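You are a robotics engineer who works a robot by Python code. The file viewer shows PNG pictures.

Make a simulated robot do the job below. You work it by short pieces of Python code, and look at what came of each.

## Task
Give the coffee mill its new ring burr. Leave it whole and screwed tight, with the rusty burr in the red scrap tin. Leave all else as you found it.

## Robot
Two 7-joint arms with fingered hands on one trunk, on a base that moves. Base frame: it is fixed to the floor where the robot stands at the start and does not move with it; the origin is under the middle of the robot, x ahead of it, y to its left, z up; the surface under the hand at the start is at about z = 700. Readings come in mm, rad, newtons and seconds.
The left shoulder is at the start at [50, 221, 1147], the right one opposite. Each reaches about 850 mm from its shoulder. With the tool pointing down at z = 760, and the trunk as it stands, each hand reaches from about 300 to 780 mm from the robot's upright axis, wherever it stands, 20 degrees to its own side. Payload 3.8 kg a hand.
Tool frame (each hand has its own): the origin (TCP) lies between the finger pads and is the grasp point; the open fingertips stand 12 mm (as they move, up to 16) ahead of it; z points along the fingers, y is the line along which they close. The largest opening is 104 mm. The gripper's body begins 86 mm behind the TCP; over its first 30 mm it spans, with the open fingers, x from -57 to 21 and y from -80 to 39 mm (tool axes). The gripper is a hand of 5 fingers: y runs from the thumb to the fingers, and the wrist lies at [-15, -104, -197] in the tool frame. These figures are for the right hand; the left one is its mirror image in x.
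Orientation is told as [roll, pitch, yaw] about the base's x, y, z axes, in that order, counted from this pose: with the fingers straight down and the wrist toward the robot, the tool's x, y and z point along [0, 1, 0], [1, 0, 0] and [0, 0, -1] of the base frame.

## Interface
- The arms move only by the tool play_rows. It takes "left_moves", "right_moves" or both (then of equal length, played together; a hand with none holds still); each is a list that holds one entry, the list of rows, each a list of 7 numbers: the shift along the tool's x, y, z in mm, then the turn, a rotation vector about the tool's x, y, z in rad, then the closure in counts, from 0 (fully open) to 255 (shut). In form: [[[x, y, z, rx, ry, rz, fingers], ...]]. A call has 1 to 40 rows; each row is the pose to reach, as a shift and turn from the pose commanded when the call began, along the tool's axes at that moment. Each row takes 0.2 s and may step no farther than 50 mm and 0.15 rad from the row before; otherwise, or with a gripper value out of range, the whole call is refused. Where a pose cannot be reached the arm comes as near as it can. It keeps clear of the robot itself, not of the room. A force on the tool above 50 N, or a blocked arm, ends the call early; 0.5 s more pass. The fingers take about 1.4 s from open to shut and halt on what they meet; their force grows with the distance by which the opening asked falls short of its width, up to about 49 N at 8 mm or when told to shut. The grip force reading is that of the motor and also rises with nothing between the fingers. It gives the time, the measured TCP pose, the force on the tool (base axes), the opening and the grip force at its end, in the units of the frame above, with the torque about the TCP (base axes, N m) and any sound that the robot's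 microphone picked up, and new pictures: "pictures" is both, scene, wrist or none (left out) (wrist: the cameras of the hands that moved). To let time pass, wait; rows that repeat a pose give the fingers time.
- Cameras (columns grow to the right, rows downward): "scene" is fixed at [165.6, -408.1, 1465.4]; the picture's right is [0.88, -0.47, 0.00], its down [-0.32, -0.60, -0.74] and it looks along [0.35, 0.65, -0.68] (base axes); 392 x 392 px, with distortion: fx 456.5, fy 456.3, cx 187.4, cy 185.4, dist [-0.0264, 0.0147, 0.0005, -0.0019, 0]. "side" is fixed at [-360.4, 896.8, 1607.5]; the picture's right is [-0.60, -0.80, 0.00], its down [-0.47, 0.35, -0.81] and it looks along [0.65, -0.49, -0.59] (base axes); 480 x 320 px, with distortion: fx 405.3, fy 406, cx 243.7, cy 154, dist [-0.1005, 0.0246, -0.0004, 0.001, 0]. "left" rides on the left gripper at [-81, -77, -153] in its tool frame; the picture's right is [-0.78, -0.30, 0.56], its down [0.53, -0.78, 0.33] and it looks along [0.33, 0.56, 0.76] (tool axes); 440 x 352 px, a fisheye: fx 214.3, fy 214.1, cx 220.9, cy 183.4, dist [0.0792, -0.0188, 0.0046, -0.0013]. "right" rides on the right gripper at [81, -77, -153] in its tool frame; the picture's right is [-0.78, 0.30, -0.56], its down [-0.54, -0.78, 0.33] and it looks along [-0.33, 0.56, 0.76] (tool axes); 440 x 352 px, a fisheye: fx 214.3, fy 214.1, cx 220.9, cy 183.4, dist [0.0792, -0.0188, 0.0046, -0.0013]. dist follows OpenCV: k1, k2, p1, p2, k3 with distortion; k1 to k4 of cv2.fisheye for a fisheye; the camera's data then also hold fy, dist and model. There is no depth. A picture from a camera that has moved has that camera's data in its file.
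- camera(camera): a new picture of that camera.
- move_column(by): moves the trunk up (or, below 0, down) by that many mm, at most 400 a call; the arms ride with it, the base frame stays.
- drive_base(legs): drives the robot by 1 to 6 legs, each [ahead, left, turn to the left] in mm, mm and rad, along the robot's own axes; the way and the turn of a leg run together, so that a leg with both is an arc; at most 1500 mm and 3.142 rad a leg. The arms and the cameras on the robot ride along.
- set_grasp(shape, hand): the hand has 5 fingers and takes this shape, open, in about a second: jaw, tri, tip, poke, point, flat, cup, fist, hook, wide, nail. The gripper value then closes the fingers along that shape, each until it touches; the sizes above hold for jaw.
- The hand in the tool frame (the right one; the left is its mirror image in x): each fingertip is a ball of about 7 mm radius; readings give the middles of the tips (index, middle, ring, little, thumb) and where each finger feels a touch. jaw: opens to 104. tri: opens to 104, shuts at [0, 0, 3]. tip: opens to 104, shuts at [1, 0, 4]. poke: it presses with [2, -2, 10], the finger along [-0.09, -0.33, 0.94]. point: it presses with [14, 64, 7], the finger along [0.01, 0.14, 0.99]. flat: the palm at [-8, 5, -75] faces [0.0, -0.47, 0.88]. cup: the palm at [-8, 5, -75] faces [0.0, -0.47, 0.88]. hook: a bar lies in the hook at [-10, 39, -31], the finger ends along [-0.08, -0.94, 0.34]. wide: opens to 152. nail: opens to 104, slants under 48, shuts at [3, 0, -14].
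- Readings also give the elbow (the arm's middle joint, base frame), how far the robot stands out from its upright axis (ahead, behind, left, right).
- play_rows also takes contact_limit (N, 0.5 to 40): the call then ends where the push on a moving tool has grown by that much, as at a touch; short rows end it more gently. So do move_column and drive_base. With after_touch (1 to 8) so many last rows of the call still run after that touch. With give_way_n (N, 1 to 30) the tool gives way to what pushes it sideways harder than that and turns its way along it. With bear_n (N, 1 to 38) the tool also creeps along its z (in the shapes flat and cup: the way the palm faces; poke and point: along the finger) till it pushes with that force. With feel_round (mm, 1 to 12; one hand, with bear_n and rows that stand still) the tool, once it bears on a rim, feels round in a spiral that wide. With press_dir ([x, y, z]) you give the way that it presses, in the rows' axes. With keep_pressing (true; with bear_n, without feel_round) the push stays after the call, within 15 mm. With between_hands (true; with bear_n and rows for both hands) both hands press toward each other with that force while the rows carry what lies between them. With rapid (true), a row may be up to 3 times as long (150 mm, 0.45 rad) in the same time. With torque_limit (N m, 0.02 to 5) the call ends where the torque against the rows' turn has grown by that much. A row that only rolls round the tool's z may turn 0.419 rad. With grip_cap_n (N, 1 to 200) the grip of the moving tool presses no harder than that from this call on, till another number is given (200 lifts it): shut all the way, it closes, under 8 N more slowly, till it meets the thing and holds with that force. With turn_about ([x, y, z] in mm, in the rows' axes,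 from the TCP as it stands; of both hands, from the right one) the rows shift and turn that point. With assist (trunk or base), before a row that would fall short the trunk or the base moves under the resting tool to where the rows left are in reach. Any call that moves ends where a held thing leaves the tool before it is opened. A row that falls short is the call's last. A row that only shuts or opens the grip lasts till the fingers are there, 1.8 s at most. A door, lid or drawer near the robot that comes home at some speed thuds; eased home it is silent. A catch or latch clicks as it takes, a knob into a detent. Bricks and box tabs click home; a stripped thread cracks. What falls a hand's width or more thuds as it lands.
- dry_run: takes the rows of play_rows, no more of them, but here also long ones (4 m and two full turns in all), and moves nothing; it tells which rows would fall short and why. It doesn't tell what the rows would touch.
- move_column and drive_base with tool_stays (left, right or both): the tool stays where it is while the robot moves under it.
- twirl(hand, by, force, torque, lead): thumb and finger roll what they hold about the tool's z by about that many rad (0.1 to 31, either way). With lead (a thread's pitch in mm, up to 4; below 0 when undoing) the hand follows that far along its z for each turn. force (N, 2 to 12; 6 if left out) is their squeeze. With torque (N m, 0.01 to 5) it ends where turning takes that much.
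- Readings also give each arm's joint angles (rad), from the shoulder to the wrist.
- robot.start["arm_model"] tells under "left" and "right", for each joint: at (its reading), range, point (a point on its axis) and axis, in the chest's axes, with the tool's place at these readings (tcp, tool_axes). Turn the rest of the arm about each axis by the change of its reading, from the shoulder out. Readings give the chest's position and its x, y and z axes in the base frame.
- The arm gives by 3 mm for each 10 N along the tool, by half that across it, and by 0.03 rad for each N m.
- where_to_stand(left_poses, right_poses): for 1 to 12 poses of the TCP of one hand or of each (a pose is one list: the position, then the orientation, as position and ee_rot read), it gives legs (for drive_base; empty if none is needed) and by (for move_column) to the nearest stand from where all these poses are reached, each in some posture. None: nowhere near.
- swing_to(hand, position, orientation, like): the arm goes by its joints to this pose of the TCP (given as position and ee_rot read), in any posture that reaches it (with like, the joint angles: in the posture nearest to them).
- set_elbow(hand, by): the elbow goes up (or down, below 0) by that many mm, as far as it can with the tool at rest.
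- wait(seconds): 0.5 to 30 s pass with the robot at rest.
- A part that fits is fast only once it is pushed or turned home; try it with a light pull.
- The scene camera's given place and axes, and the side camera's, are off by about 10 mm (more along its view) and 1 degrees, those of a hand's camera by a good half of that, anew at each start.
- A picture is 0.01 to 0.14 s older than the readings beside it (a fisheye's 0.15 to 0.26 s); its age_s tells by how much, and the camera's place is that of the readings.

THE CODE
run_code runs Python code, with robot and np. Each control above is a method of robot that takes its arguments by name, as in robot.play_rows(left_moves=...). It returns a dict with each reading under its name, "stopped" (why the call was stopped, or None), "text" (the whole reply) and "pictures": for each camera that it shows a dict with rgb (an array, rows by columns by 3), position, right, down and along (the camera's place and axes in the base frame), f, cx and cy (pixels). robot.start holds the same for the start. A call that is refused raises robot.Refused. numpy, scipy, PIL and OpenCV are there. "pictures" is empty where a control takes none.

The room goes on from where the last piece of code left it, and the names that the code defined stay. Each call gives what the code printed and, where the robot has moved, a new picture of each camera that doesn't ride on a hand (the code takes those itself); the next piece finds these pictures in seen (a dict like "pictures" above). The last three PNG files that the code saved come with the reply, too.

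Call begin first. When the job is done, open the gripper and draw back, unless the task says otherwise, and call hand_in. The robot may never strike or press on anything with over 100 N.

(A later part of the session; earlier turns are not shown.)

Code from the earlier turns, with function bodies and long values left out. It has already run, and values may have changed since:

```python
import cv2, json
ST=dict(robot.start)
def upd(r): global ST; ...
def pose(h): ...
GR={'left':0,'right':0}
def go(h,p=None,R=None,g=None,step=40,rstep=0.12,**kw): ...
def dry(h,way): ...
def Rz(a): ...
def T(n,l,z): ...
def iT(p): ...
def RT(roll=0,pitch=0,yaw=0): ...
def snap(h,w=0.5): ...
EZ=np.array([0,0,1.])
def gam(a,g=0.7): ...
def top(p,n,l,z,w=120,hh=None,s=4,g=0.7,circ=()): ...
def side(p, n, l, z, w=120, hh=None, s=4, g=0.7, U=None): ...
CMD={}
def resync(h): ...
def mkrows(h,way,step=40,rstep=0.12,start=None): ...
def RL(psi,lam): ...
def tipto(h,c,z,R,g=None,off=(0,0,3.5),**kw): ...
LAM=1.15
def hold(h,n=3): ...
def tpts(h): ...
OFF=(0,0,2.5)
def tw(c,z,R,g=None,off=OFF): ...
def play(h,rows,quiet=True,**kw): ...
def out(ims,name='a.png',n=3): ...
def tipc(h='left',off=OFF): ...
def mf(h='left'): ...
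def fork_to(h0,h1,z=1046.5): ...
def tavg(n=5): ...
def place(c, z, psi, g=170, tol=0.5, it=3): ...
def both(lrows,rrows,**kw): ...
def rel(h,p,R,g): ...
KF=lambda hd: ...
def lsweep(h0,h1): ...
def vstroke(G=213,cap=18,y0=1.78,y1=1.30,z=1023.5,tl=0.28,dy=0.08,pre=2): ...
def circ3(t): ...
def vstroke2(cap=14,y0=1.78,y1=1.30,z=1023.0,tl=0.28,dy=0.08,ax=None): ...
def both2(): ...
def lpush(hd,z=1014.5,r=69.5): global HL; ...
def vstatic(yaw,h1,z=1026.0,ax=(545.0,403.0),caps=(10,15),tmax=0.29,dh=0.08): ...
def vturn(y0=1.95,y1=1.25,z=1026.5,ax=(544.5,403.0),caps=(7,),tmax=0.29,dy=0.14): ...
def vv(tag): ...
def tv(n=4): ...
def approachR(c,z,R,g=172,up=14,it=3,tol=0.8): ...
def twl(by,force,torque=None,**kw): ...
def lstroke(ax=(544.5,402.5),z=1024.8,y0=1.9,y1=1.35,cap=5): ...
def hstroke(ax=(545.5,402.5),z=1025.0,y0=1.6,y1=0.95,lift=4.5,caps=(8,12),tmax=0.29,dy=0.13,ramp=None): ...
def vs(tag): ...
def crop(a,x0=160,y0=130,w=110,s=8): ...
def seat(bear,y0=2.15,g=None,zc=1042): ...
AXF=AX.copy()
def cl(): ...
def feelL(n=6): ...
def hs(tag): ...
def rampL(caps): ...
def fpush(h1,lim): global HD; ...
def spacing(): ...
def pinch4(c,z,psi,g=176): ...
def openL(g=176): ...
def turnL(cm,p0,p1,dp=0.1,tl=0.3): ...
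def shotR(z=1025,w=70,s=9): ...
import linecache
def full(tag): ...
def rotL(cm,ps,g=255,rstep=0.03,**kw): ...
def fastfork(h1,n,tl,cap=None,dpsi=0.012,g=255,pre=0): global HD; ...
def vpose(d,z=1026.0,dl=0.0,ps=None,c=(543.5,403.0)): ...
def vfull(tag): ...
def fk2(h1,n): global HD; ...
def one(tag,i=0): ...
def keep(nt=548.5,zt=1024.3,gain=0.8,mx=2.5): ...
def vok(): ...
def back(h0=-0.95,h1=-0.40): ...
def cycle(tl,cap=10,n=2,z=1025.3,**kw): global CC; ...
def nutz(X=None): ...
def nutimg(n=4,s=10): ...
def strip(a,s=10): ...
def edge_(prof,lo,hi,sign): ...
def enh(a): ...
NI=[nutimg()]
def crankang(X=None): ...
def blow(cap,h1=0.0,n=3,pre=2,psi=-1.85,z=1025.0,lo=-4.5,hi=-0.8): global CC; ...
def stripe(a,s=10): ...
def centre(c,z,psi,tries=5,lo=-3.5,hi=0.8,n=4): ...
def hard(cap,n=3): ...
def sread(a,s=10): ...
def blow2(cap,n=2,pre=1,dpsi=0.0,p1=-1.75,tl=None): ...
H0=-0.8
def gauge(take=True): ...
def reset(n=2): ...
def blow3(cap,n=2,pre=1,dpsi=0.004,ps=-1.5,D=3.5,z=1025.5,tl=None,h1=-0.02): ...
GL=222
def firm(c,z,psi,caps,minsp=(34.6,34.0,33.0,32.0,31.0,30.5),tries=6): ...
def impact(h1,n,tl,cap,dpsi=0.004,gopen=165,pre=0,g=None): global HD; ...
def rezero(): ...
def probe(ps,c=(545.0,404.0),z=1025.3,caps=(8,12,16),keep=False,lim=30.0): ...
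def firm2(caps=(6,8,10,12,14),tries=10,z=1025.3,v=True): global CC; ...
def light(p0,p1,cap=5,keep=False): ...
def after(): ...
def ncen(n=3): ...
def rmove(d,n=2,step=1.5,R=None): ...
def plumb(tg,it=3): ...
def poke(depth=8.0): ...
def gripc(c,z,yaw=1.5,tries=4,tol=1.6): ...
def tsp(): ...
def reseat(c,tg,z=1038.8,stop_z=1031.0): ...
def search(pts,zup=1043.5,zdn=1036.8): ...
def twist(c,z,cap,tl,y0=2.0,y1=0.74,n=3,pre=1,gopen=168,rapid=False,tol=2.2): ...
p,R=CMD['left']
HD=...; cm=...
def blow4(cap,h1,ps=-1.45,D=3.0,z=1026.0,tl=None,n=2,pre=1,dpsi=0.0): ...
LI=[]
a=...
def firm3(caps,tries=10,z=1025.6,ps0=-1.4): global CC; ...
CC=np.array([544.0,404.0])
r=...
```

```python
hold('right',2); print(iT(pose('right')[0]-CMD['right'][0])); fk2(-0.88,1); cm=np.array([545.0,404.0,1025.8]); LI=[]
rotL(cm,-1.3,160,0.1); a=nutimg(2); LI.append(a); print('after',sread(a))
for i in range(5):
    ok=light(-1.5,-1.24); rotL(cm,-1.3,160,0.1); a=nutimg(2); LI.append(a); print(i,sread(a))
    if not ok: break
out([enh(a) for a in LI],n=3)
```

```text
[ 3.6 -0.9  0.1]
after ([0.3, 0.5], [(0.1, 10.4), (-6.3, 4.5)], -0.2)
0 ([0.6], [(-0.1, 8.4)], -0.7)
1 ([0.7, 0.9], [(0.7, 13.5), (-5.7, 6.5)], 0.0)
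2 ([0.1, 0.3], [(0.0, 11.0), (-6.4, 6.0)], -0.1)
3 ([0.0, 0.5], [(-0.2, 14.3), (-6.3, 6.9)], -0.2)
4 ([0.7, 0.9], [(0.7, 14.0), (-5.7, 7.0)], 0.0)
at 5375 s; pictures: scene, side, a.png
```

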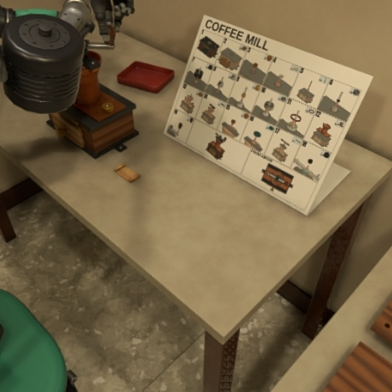

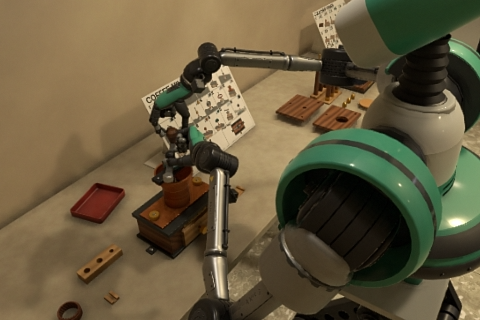

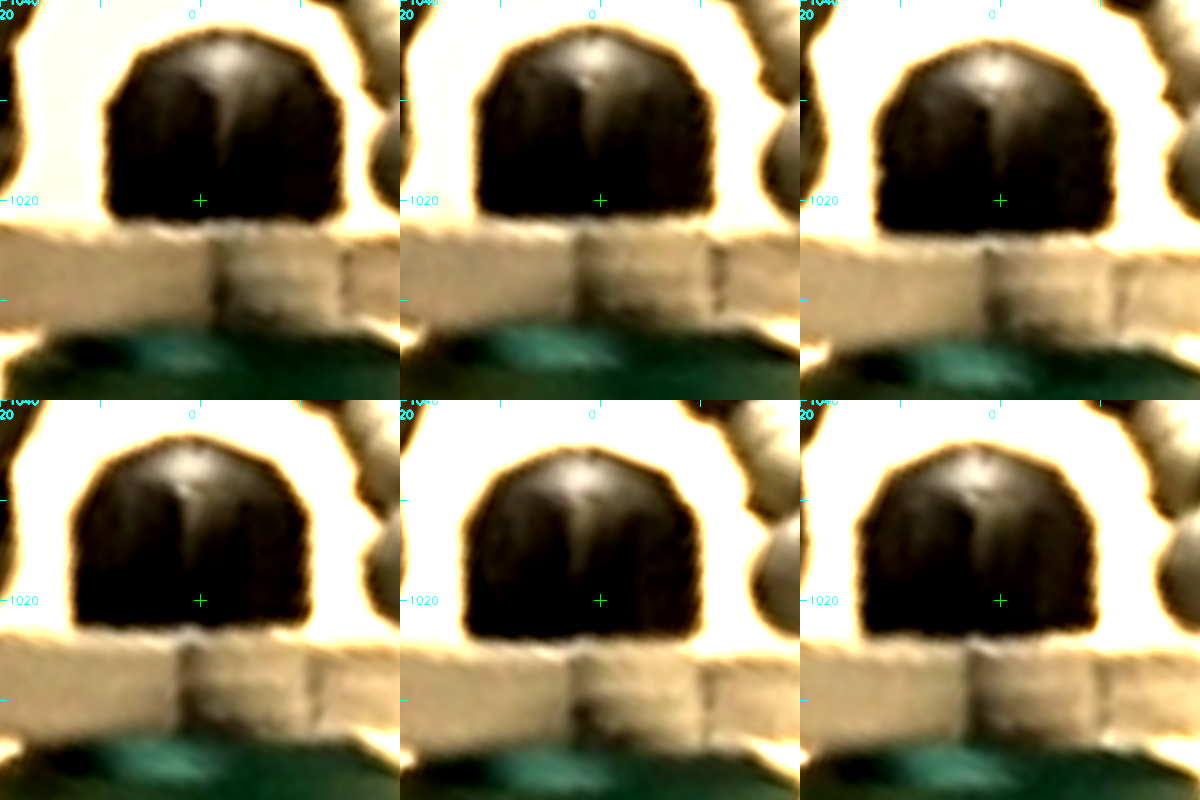

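```python
play('left',[[0,0,0,0,0,0,165]]); resync('right'); fk2(-0.40,5); hold('right',2); print(mf('right'),iT(pose('right')[0]-CMD['right'][0]))
def slowramp(z=1025.7,ps=-1.45,caps=(6,8,10,12,14,17,20,23,27),lo=-2.6,hi=0.2,tries=6):
    global CC
    for k in range(tries):
        place(CC,z,ps,g=176,it=2)
        if abs(tipc()[2]-z)>1.1: continue
        play('left',[[0,0,0,0,0,0,255]],grip_cap_n=4); a=tavg(3)
        if a is None: play('left',[[0,0,0,0,0,0,176]]); continue
        dz=(a[:,2].mean()-3.3)*3.2; print('n %.1f dz %.1f z %.1f sp %.1f'%(tipc()[0],dz,tipc()[2],spacing()))
        if abs(dz)<9: CC=np.array([np.clip(0.4*CC[0]+0.6*(tipc()[0]+np.clip(dz+1.2,-4,4)),541,548),404.0])
        if lo<dz<hi: break
        play('left',[[0,0,0,0,0,0,176]])
    else: return 0
    n0=tipc()[0]; got=4
    for cp in caps:
        play('left',[[0,0,0,0,0,0,255]]*2,grip_cap_n=cp); f=ST['left_fingertips']; t=tpts('left'); F=iT(ST['left_ft_force'])
        dd=None if t[0] is None or t[4] is None else (t[0][2]+t[4][2]-f[0][2]-f[4][2])/2
        print('  ',cp,'gf',ST['left_grip_force'],'sp %.1f'%spacing(),'d',None if dd is None else round(dd,1),'F',F.round(1).tolist(),tipc().round(1).tolist())
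        if dd is None or dd>1.6 or dd<-4 or spacing()<18.5 or F[0]<-3.5 or np.linalg.norm(F)>9 or F[2]<-2 or ST.get('stopped'):
            play('left',[[0,0,0,0,0,0,172]],grip_cap_n=4); hold('left',2); print('   opened'); return -got
        got=cp
    return got
CC=np.array([545.0,404.0]); g_=slowramp(); print(g_)
out([nutz()])
```

```text
[ 0.1 -0.3 -0.2] [-0.2  1.   0. ]
n 545.9 dz 1.1 z 1025.0 sp 33.0
n 547.6 dz 0.3 z 1024.6 sp 34.6
n 547.2 dz 0.2 z 1025.2 sp 29.2
n 547.1 dz 0.8 z 1025.6 sp 34.8
n 548.3 dz -2.5 z 1024.8 sp 34.3
   6 gf 3.2 sp 26.7 d -0.9 F [0.6, 0.0, 0.5] [548.4, 403.5, 1024.6]
   8 gf 3.8 sp 26.6 d -0.6 F [1.2, -0.5, -0.1] [548.3, 403.4, 1024.7]
   10 gf 5.3 sp 26.6 d -0.4 F [-0.2, -0.3, 0.6] [548.2, 403.5, 1025.0]
   12 gf 5.5 sp 26.9 d -0.5 F [1.0, -0.8, 0.0] [548.3, 403.4, 1024.8]
   14 gf 6.1 sp 26.9 d 0.0 F [-0.1, 0.0, -0.3] [548.4, 403.5, 1025.0]
   17 gf 7.6 sp 26.9 d -0.2 F [0.6, -0.6, 0.5] [548.4, 403.4, 1024.7]
   20 gf 9.0 sp 25.5 d -0.5 F [-0.4, 0.0, 0.2] [548.3, 403.4, 1024.7]
   23 gf 10.1 sp 26.3 d -0.6 F [1.2, 0.1, 0.2] [548.6, 403.4, 1025.0]
   27 gf 12.7 sp 25.7 d -0.3 F [1.5, -0.5, 1.0] [548.5, 403.5, 1024.6]
27
at 5412 s; pictures: scene, side, a.png
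```

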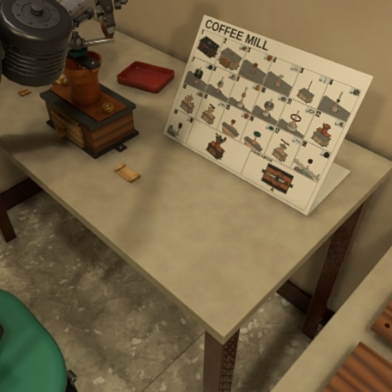

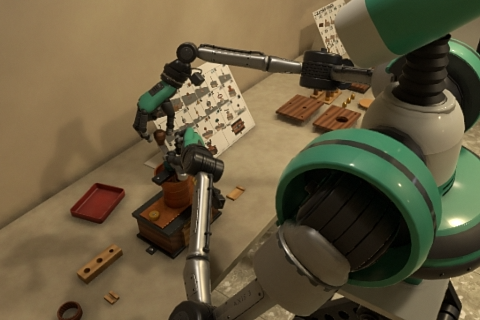

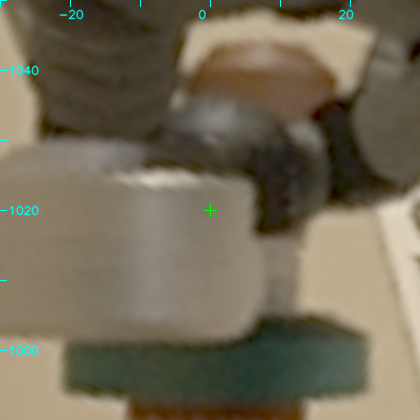

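```python
def stq(tag):
    hold('left',2); f=ST['left_fingertips']; t=tpts('left'); F=iT(ST['left_ft_force']); RF=iT(ST['right_ft_force']); ft=-(RF[0]*-np.sin(HD)+RF[1]*np.cos(HD))*0.0765
    dd=None if t[0] is None or t[4] is None else (t[0][2]+t[4][2]-f[0][2]-f[4][2])/2
    print(tag,'Mz',ST['left_moment'][2],'fk %.2f'%ft,'gf',ST['left_grip_force'],'sp %.1f'%spacing(),'d',None if dd is None else round(dd,1),'bz',f[0][2],f[4][2],'F',F.round(1).tolist(),tipc().round(1).tolist(),(ST.get('stopped') or '')[:40])
    ok=not (dd is None or dd>2.2 or dd<-4 or spacing()<18.5 or F[0]<-5 or np.linalg.norm(F)>10 or F[2]<-2.2 or ST.get('stopped'))
    if not ok: play('left',[[0,0,0,0,0,0,172]],grip_cap_n=4); hold('left',2); print('   opened')
    return ok,ST['left_moment'][2],ft
ok,m,f=stq('start')
while ok and HD<0.0 and max(m,f)<0.27:
    fk2(HD+0.05,1); ok,m,f=stq('hd%.2f'%HD)
```

```text
start Mz -0.01 fk 0.00 gf 12.0 sp 23.2 d 0.1 bz 2.7 2.5 F [0.2, -0.1, 0.2] [548.5, 403.5, 1024.6] 
   >> stopped in row 1 (left hand): the held thing left the tool; the commanded pose is now the measured one
hd-0.35 Mz 0.01 fk -0.00 gf 27.3 sp -39.6 d None bz -11.9 -9.5 F [0.3, 0.3, -0.3] [549.9, 402.9, 1031.3] stopped in row 1 (left hand): the held t
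   opened
at 5417 s; pictures: scene, side
```

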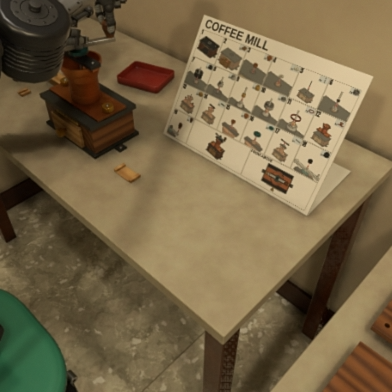

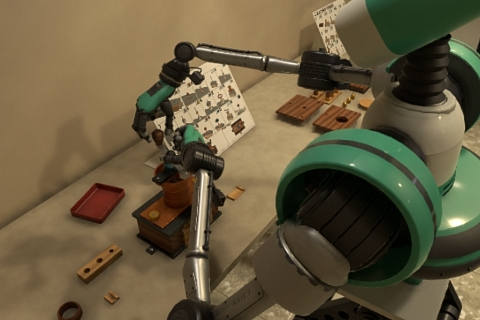

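```python
print(tipc(),mf('left'),mf('right'),ST['left_fingertips'][0],ST['left_fingertips'][4])
A=snap('left',0.5); out([side(A,543.5,403,1015,100,100,7,g=0.5),shotR(1025,100,7)])
```

```text
[ 548.4  401.8 1031.7] [-0.1  0.1 -0.2] [-0.3 -0.1  0. ] [0.1, 23.8, 4.0] [-0.1, -24.7, 3.2]
at 5417 s; pictures: scene, side, a.png
```

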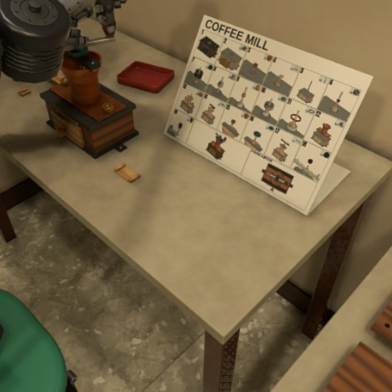

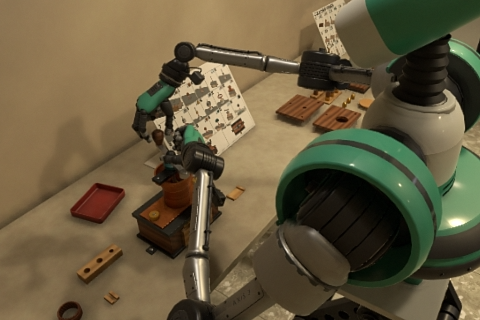

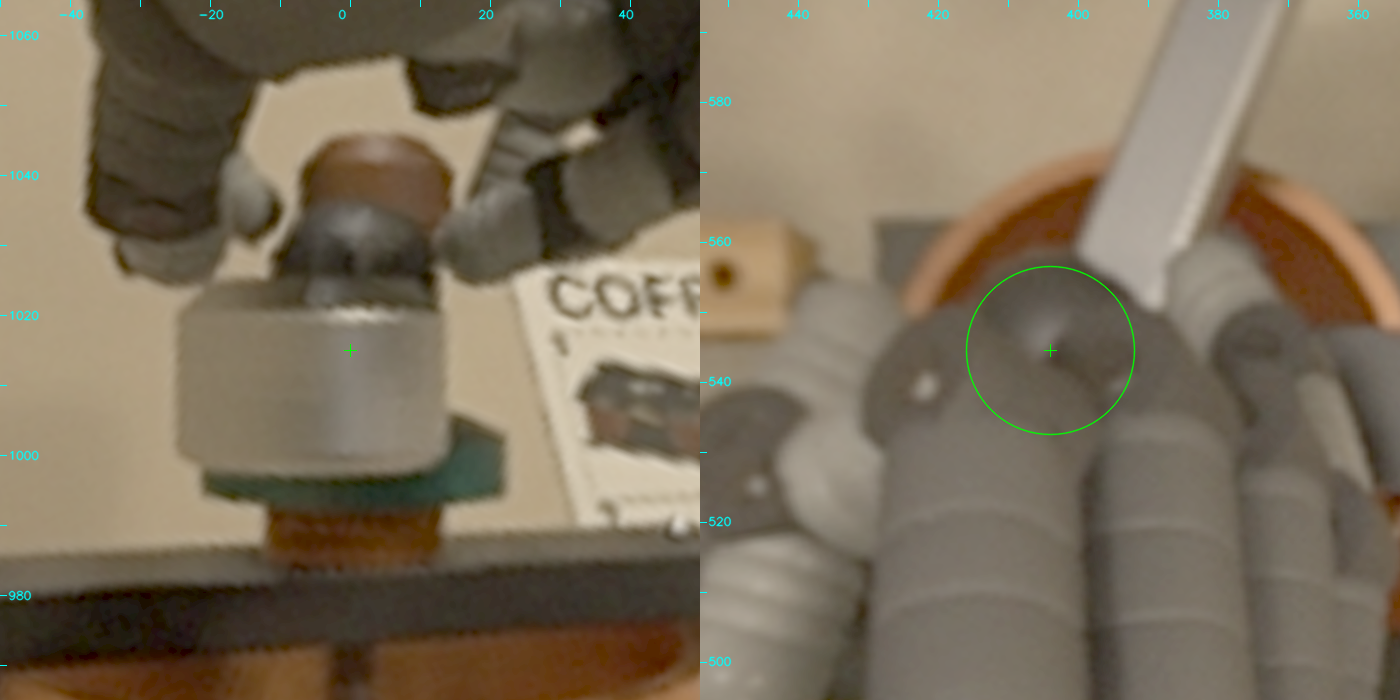

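```python
print(rezero())
def forkreset():
    tipto('left',(540,404),1042,RL(-1.45,LAM),165,off=OFF,step=5)
    fk2(-1.2,max(2,int(abs(HD+1.2)/0.12)+1)); fk2(-0.70,5); hold('right',2); print('fork',mf('right'),iT(pose('right')[0]-CMD['right'][0]))
    tipto('left',(544,404),1027,RL(-1.45,LAM),170,off=OFF,step=4,contact_limit=3)
forkreset(); CC=np.array([545.0,404.0])
def firm4(caps=(6,8,10,12,14,16,18),tries=14,z=1026.0,ps0=-1.45,need=14):
    global CC
    for k in range(tries):
        ps=ps0+np.random.uniform(-0.1,0.1); place(CC,z,ps,g=176,it=2)
        if abs(tipc()[2]-z)>1.1: continue
        play('left',[[0,0,0,0,0,0,GL]],grip_cap_n=4); a=tavg(2); log=['psi %.2f'%ps]
        if a is not None:
            dz=(a[:,2].mean()-3.3)*3.2; log.append('n %.1f dz %.1f z %.1f 4:%.1f'%(tipc()[0],dz,tipc()[2],spacing())); ok=spacing()>33.3 and -3.2<dz<1.0
            if abs(dz)<9: CC=np.array([np.clip(0.5*CC[0]+0.5*(tipc()[0]+np.clip(dz+1.1,-4,4)),541.5,548),404.0])
            for cp in caps:
                if not ok: break
                play('left',[[0,0,0,0,0,0,GL]]*2,grip_cap_n=cp); log.append('%g:%.1f'%(cp,spacing())); ok=spacing()>(32.3 if cp<9 else 31.0) and np.linalg.norm(ST['left_ft_force'])<4 and ST['left_grip_force']>cp*0.8
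            if ok: print(*log,'OK'); return True
        play('left',[[0,0,0,0,0,0,176]],grip_cap_n=4); print(*log)
        if np.linalg.norm(ST['left_ft_force'])>3 or ST.get('stopped'): print('force',ST['left_ft_force']); return False
    return False
def impact2(h1,cap,n=2):
    global HD
    hs_=list(np.linspace(HD,h1,n+1)[1:]); rr=[rel('right',T(*KF(hd),1046.5),RT(0,0,hd+1.5),165) for hd in hs_]
    lr=[[0,0,0,0,0,0,GR['left']]]*n+[[0,0,0,0,0,0,165]]; rr+=[rr[-1]]
    r=both(lr,rr,grip_cap_n=cap,rapid=True); HD=h1; print(r.get('stopped')); hold('left',2); full('after'); return r
if firm4(caps=(6,8,10,12,14,16)): impact2(-0.02,19)
out([nutz()])
```

```text
[-1.8  0.4 -0.2]
fork [ 0.  -0.1  0.2] [ 1.9 -0.6 -0.5]
psi -1.48 n 545.7 dz -2.9 z 1026.4 4:32.8
psi -1.50 n 546.2 dz -1.9 z 1026.1 4:35.6 6:35.6 8:33.1 10:31.7 12:32.2
psi -1.46 n 543.9 dz 0.7 z 1026.2 4:33.7 6:33.4 8:33.3 10:34.2 12:32.6 14:32.5 16:7.6
psi -1.37 n 545.1 dz 0.3 z 1025.8 4:34.7 6:34.2 8:34.8 10:33.5 12:32.6 14:32.6 16:33.5 OK
None
after gap 35.2 gf 0.1 bI [0.3, 25.6, 4.9] bT [0.0, -26.8, 3.2] tI None tT None F [-0.0, -0.4, 0.4] Mz 0.0 fk 0.01 tip [544.9, 404.2, 1025.7]
at 5463 s; pictures: scene, side, a.png
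```

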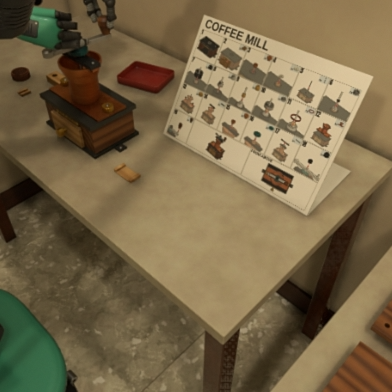

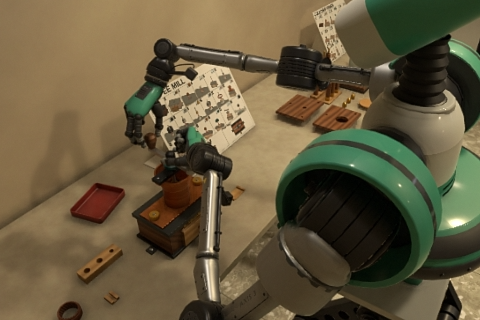

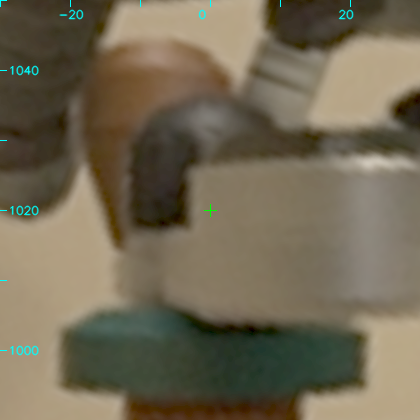

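```python
cm=np.array([545.0,404.0,1026.0]); gauge(); light(-1.1,-1.5); gauge(False); out([enh(a) for a in NI[-2:]])
```

```text
GAUGE ([3.8, 4.6], [(-1.2, 7.2), (6.2, 1.5)], 1.6)
GAUGE ([2.7, 2.9], [(-3.0, 7.4), (3.8, 3.7)], 0.9)
at 5484 s; pictures: scene, side, a.png
```

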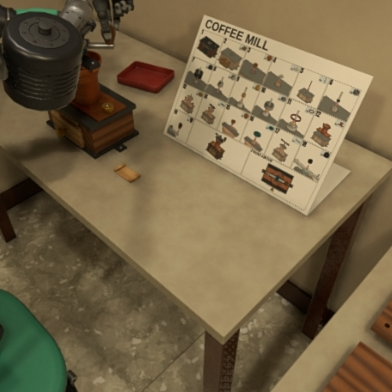

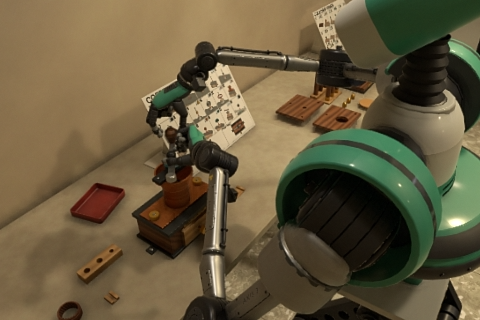

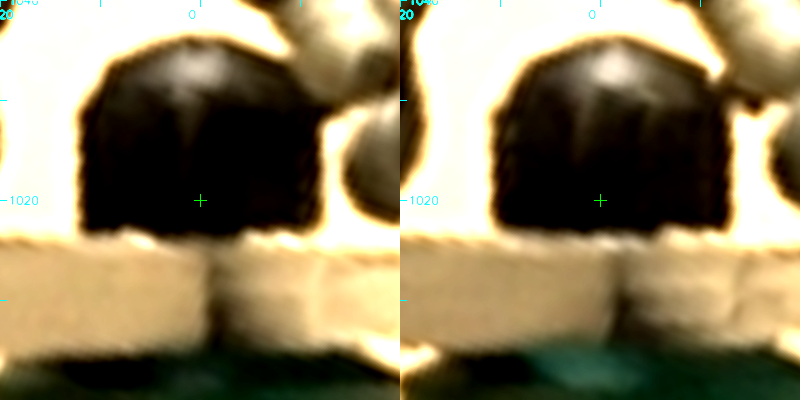

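```python
def impact3(dh,cap,tl,n=2,gopen=165,rapid=True):
    global HD
    p,R=CMD['right']; ta=R.T@(T(*AXF,1046.5)-p); ax=R.T@EZ
    rr=[[0,0,0]+list(map(float,ax*dh*(k+1)/n))+[165] for k in range(n)]; rr+=[rr[-1]]*2
    lr=[[0,0,0,0,0,0,GR['left']]]*n+[[0,0,0,0,0,0,gopen]]*2
    t0=ST['time_s']; r=upd(robot.play_rows(left_moves=[lr],right_moves=[rr],pictures='none',grip_cap_n=cap,torque_limit=tl,turn_about=list(map(float,ta)),**({'rapid':True} if rapid else {}))); dt=ST['time_s']-t0
    if r.get('stopped'):
        resync('left'); resync('right'); s=(spacing(),iT(ST['left_ft_force']).round(1).tolist()); play('left',[[0,0,0,0,0,0,gopen]],grip_cap_n=4)
        q=iT(pose('right')[0]); HD=float(np.arctan2(q[1]-AXF[1],q[0]-AXF[0])); print('TRIP',r['stopped'][:60],'hd %.2f'%HD,s)
    else:
        GR['left']=gopen; c=p+R@ta; Q=Rz(dh); CMD['right']=(c+Q@(p-c),Q@R); HD+=dh; print('no trip, dt %.1f'%dt,iT(pose('right')[0]-CMD['right'][0]).round(1))
    return bool(r.get('stopped'))
def forkreset():
    tipto('left',(540,404),1042,RL(-1.45,LAM),165,off=OFF,step=5)
    fk2(-1.2,max(2,int(abs(HD+1.2)/0.12)+1)); hold('right',2)
    if np.linalg.norm(mf('right'))<1 and np.linalg.norm(pose('right')[0]-CMD['right'][0])>2.2: resync('right'); fk2(-1.2,1)
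    fk2(-0.70,5)
    tipto('left',(544,404),1027,RL(-1.45,LAM),170,off=OFF,step=4,contact_limit=3)
for tl in (0.06,0.12):
    forkreset(); print('open pinch, tl',tl,end=' '); s=impact3(0.66,5,tl)
    if not s: break
forkreset(); go('left',*vpose(3,1025.8,ps=-1.45,c=(543.0,403.5)),172,step=3); play('left',[[0,0,0,0,0,0,GL]],grip_cap_n=5); play('left',[[0,0,0,0,0,0,GL]]*2,grip_cap_n=8); full('8')
print('8 N pinch, tl',tl,end=' '); impact3(0.66,8,tl)
out([nutz()])
```

```text
open pinch, tl 0.06 no trip, dt 1.4 [-0.1 -1.2  1.4]
8 gap 18.7 gf 8.0 bI [-0.7, 15.9, 4.1] bT [1.0, -18.2, 3.0] tI [-0.1, 12.1, 3.2] tT [-1.1, -12.6, 1.4] F [0.1, 1.1, 0.6] Mz 0.0 fk -0.09 tip [547.1, 402.3, 1026.2] 
8 N pinch, tl 0.06 no trip, dt 1.8 [-0.9 -2.3  2.8]
at 5503 s; pictures: scene, side, a.png
```

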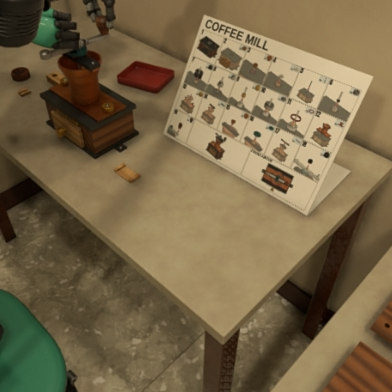

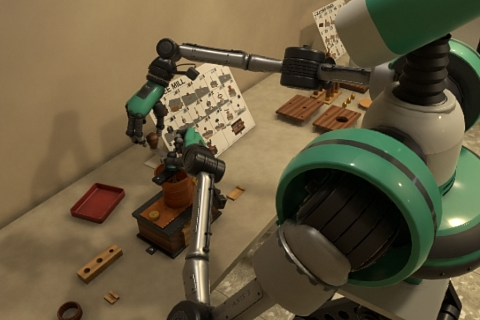

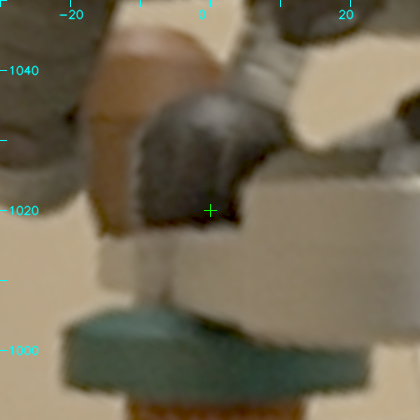

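```python
forkreset(); CC=np.array([545.0,404.0])
if firm4(caps=(6,8,10,12,14,16,18),tries=12): impact2(-0.02,21)
out([nutz()])
```

```text
psi -1.54 n 545.1 dz -3.2 z 1026.6 4:33.2
psi -1.35 n 544.6 dz -2.1 z 1026.1 4:34.7 6:34.6 8:34.6 10:34.6 12:33.7 14:31.6 16:33.3
psi -1.43 n 544.8 dz -2.4 z 1025.5 4:36.3 6:35.1 8:32.7 10:34.2 12:33.6 14:32.4 16:32.4 18:31.2 OK
None
after gap 35.9 gf 0.0 bI [-0.2, 24.9, 3.5] bT [0.3, -26.4, 2.8] tI None tT None F [0.2, -0.2, 0.0] Mz -0.01 fk 0.01 tip [544.7, 402.3, 1025.5]
at 5540 s; pictures: scene, side, a.png
```

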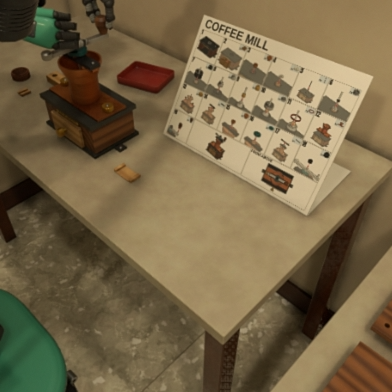

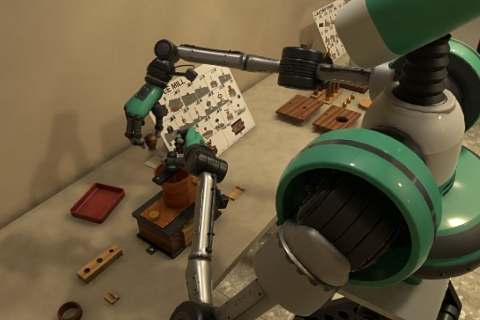

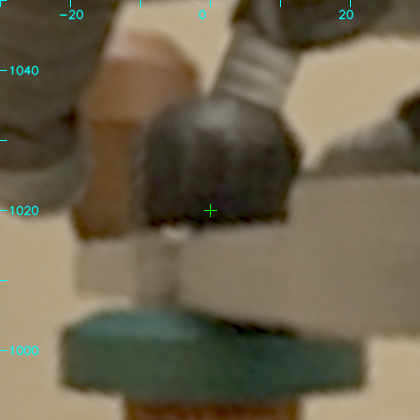

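```python
gauge(); light(-1.1,-1.5); gauge(False); light(-1.1,-1.5); gauge(False); out([enh(a) for a in NI[-3:]])
```

```text
GAUGE ([4.5, 5.0], [(-0.4, 9.5), (-6.5, 4.9)], 1.7)
GAUGE ([3.7], [(-1.7, 6.6)], 1.2)
GAUGE ([3.2], [(-2.1, 7.8)], 1.3)
at 5567 s; pictures: scene, side, a.png
```

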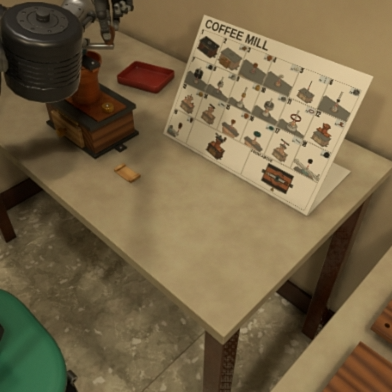

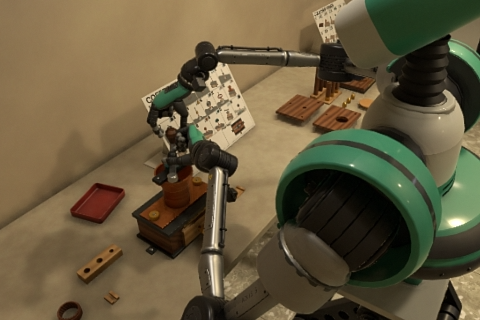

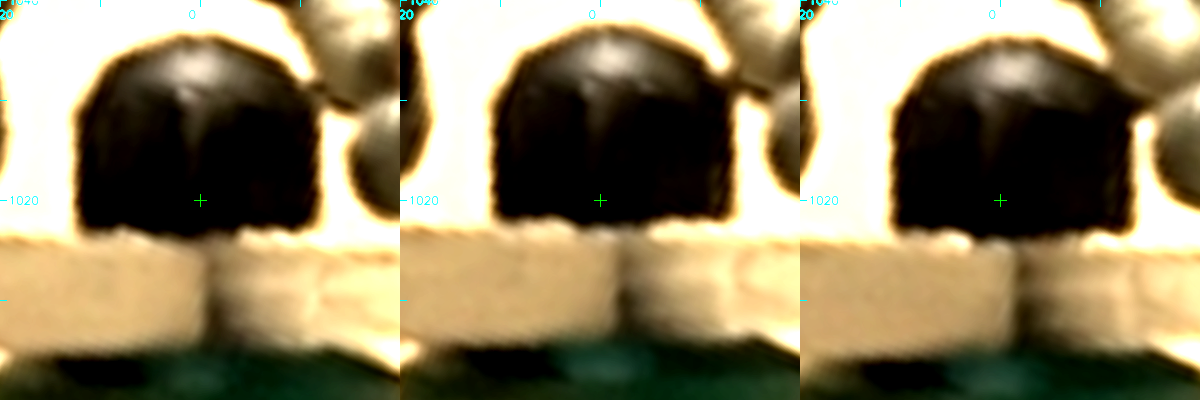

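```python
for k in range(3):
    light(-1.1,-1.5,cap=6); gauge(False)
out([enh(a) for a in NI[-3:]])
```

```text
GAUGE ([2.9], [(-2.7, 6.5)], 1.0)
GAUGE ([2.9, 3.1], [(-2.7, 7.7), (4.1, 1.7)], 1.0)
GAUGE ([3.1, 2.8], [(-2.5, 6.9), (3.8, 0.8)], 1.0)
at 5587 s; pictures: scene, side, a.png
```

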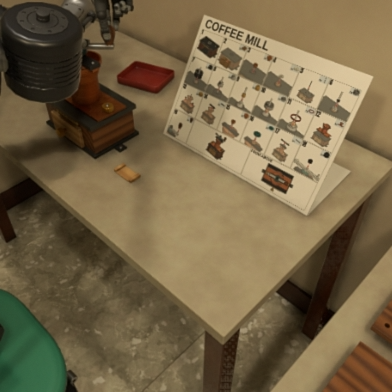

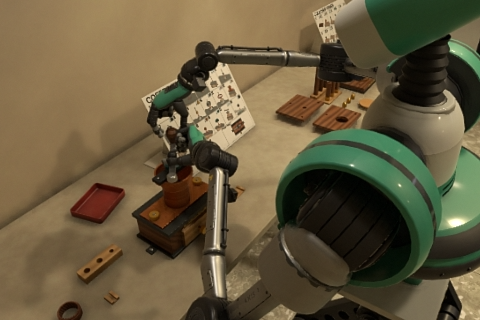

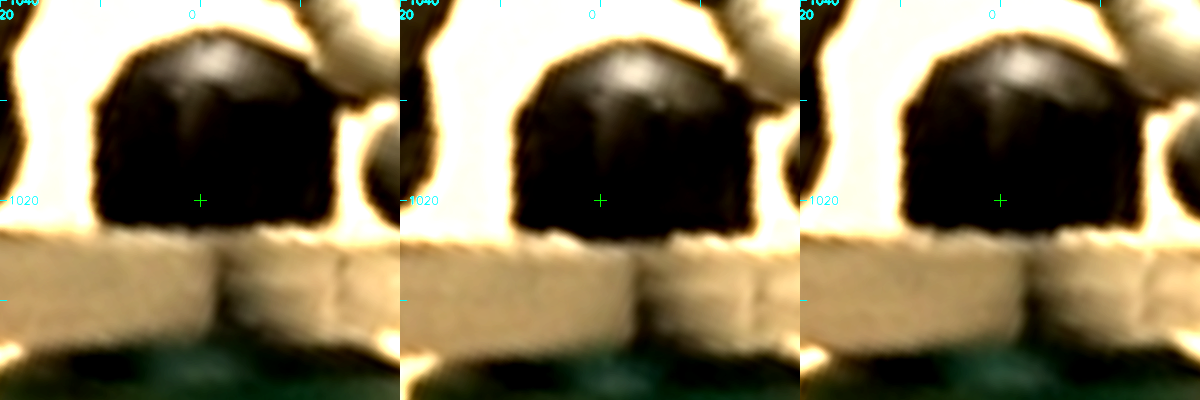

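```python
play('left',[[0,0,0,0,0,0,160]],grip_cap_n=5)
tipto('left',(540,404),1060,RL(-1.3,LAM),160,off=OFF,step=8,contact_limit=4)
way=[tw((440,400),1090,RL(-1.3,LAM),160),(T(400,480,1080),RL(-0.9,0.4),160),(T(450,620,1040),RT(0,0,-0.8),160)]
d=dry('left',way)
if 'every row is in reach' in d['text']:
    play('left',mkrows('left',way,25,0.1)); hold('left',2); resync('left')
    print(fork_to(HD,-1.6)); HD=-1.6
    p,R=CMD['right']; go('right',p+EZ*55,R,165,step=10,contact_limit=3); hold('right',2); resync('right')
    go('right',T(570,350,1100),RT(0,0,0.0),100,step=15); B=snap('right',0.5)
    out([top(B,543.5,403,1016,220,200,4,g=0.55,circ=(12,72))],n=1)
```

```text
every row is in reach
left fingertips at the last pose, as now bent (base frame): [[264.0, 715.0, 1036.0], [241.0, 737.0, 1087.0], [246.0, 753.0, 1096.0], [250.0, 763.0, 1102.0], [217.0, 740.0, 1037.0]]
-1.2 [0.3 0.1 0.2] [] 
-1.6 [ 0.3 -0.1 -0. ] [] 
True
at 5604 s; pictures: scene, side, a.png
```

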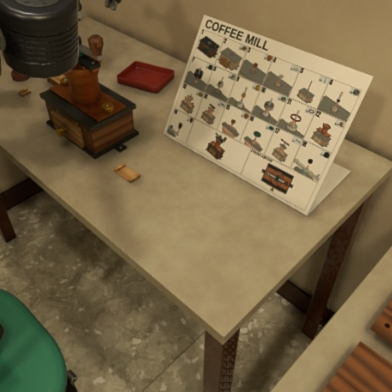

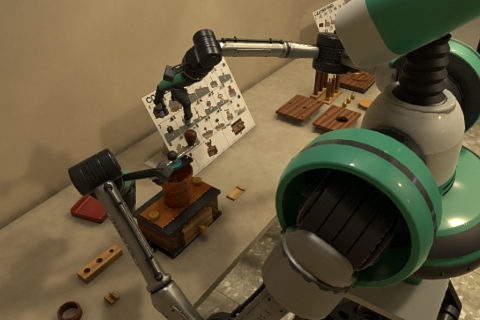

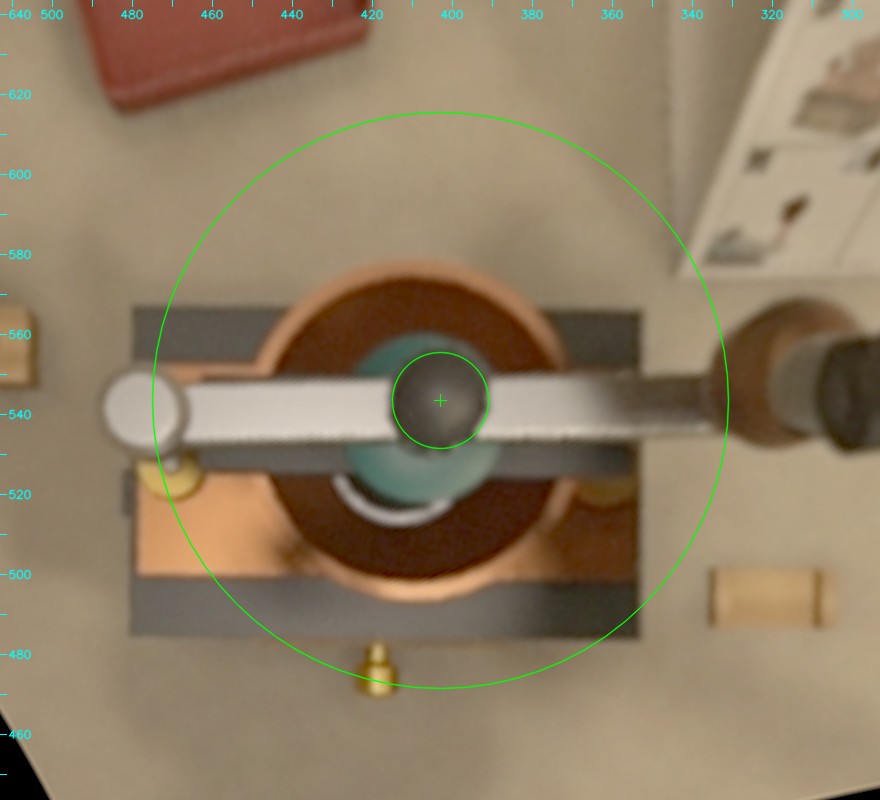

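```python
ims=[]
for p in (T(521,322,1085),T(500,322,1085)):
    go('right',p,RT(0,0,0.0),100,step=15); acc=[]
    for k in range(4):
        B=snap('right',0.5 if k==0 else 0); acc.append(top(B,543.5,403,900,110,110,8,g=1.0).astype(float))
    a=np.mean(acc,0); ims.append(np.clip(255*(a/255*1.8)**0.6,0,255).astype(np.uint8))
out(ims,n=2)
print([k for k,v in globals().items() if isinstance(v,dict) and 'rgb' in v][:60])
```

```text
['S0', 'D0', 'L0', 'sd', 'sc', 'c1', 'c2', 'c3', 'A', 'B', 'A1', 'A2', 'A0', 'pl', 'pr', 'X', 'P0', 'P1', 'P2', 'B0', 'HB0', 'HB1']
at 5607 s; pictures: scene, side, a.png
```

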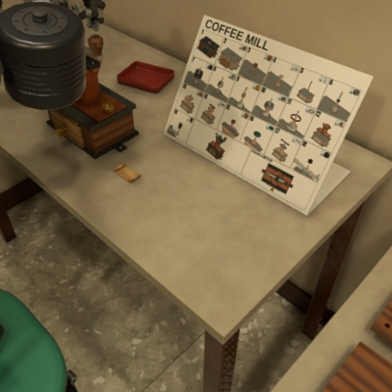

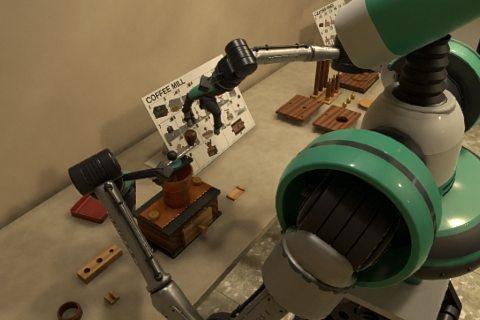

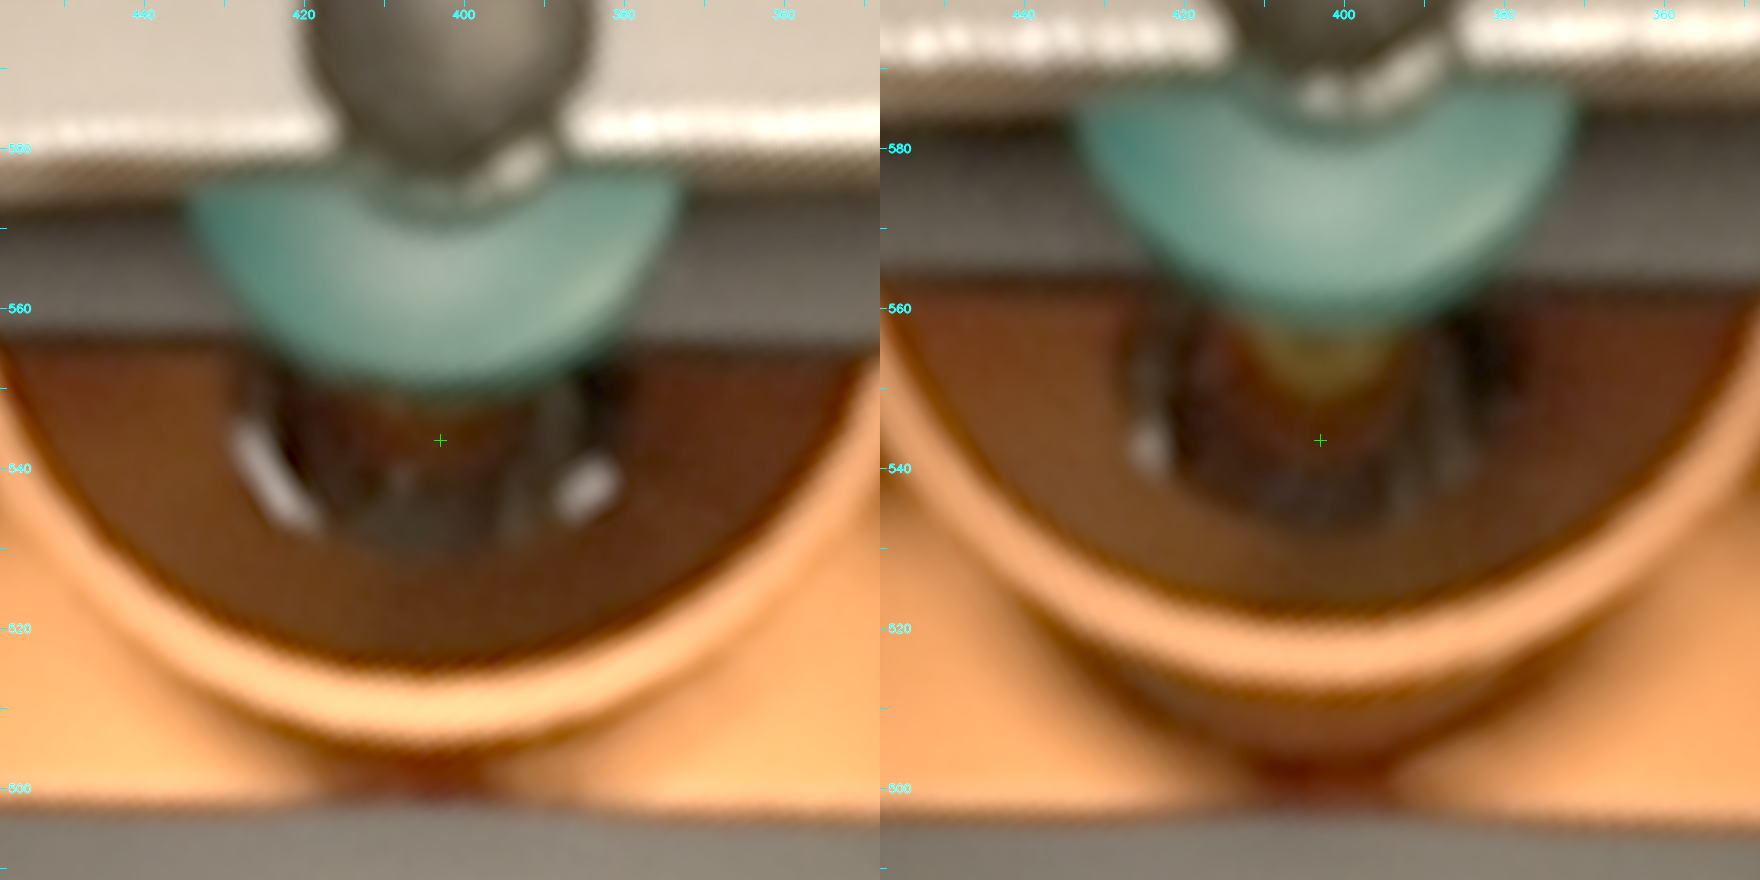

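```python
for k in ['A0','B0','P0','P1','P2','HB0','HB1','c1','c2','c3','pl','pr']:
    print(k,iT(globals()[k]['position']).round(0),iT(globals()[k]['along']).round(1))
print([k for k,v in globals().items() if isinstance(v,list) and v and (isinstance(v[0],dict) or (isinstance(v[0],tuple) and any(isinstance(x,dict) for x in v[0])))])
import re
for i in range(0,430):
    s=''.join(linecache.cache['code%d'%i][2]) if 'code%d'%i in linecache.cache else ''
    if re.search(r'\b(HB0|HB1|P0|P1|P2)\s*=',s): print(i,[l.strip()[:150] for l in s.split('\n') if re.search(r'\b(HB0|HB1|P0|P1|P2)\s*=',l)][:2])
ims=[gam(cv2.resize(globals()[k]['rgb'],(660,528)),0.6) for k in ['P0','P1','P2','HB0','HB1','B0']]
out(ims)
```

```text
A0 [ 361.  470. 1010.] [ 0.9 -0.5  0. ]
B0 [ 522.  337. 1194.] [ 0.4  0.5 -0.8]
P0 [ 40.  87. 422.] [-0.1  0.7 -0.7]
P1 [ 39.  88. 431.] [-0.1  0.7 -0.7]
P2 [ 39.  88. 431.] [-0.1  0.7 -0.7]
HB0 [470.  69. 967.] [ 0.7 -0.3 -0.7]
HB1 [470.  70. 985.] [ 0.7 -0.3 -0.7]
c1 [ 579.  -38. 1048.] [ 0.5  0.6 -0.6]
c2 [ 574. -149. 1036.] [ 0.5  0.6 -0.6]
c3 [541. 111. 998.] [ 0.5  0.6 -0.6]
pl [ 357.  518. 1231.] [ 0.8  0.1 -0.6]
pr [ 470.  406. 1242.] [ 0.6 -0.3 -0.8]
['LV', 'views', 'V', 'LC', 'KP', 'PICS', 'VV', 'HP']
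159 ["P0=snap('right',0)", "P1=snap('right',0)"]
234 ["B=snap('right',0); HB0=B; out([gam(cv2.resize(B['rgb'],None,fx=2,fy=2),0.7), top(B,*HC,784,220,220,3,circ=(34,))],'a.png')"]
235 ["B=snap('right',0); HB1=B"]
at 5607 s; pictures: a.png
```

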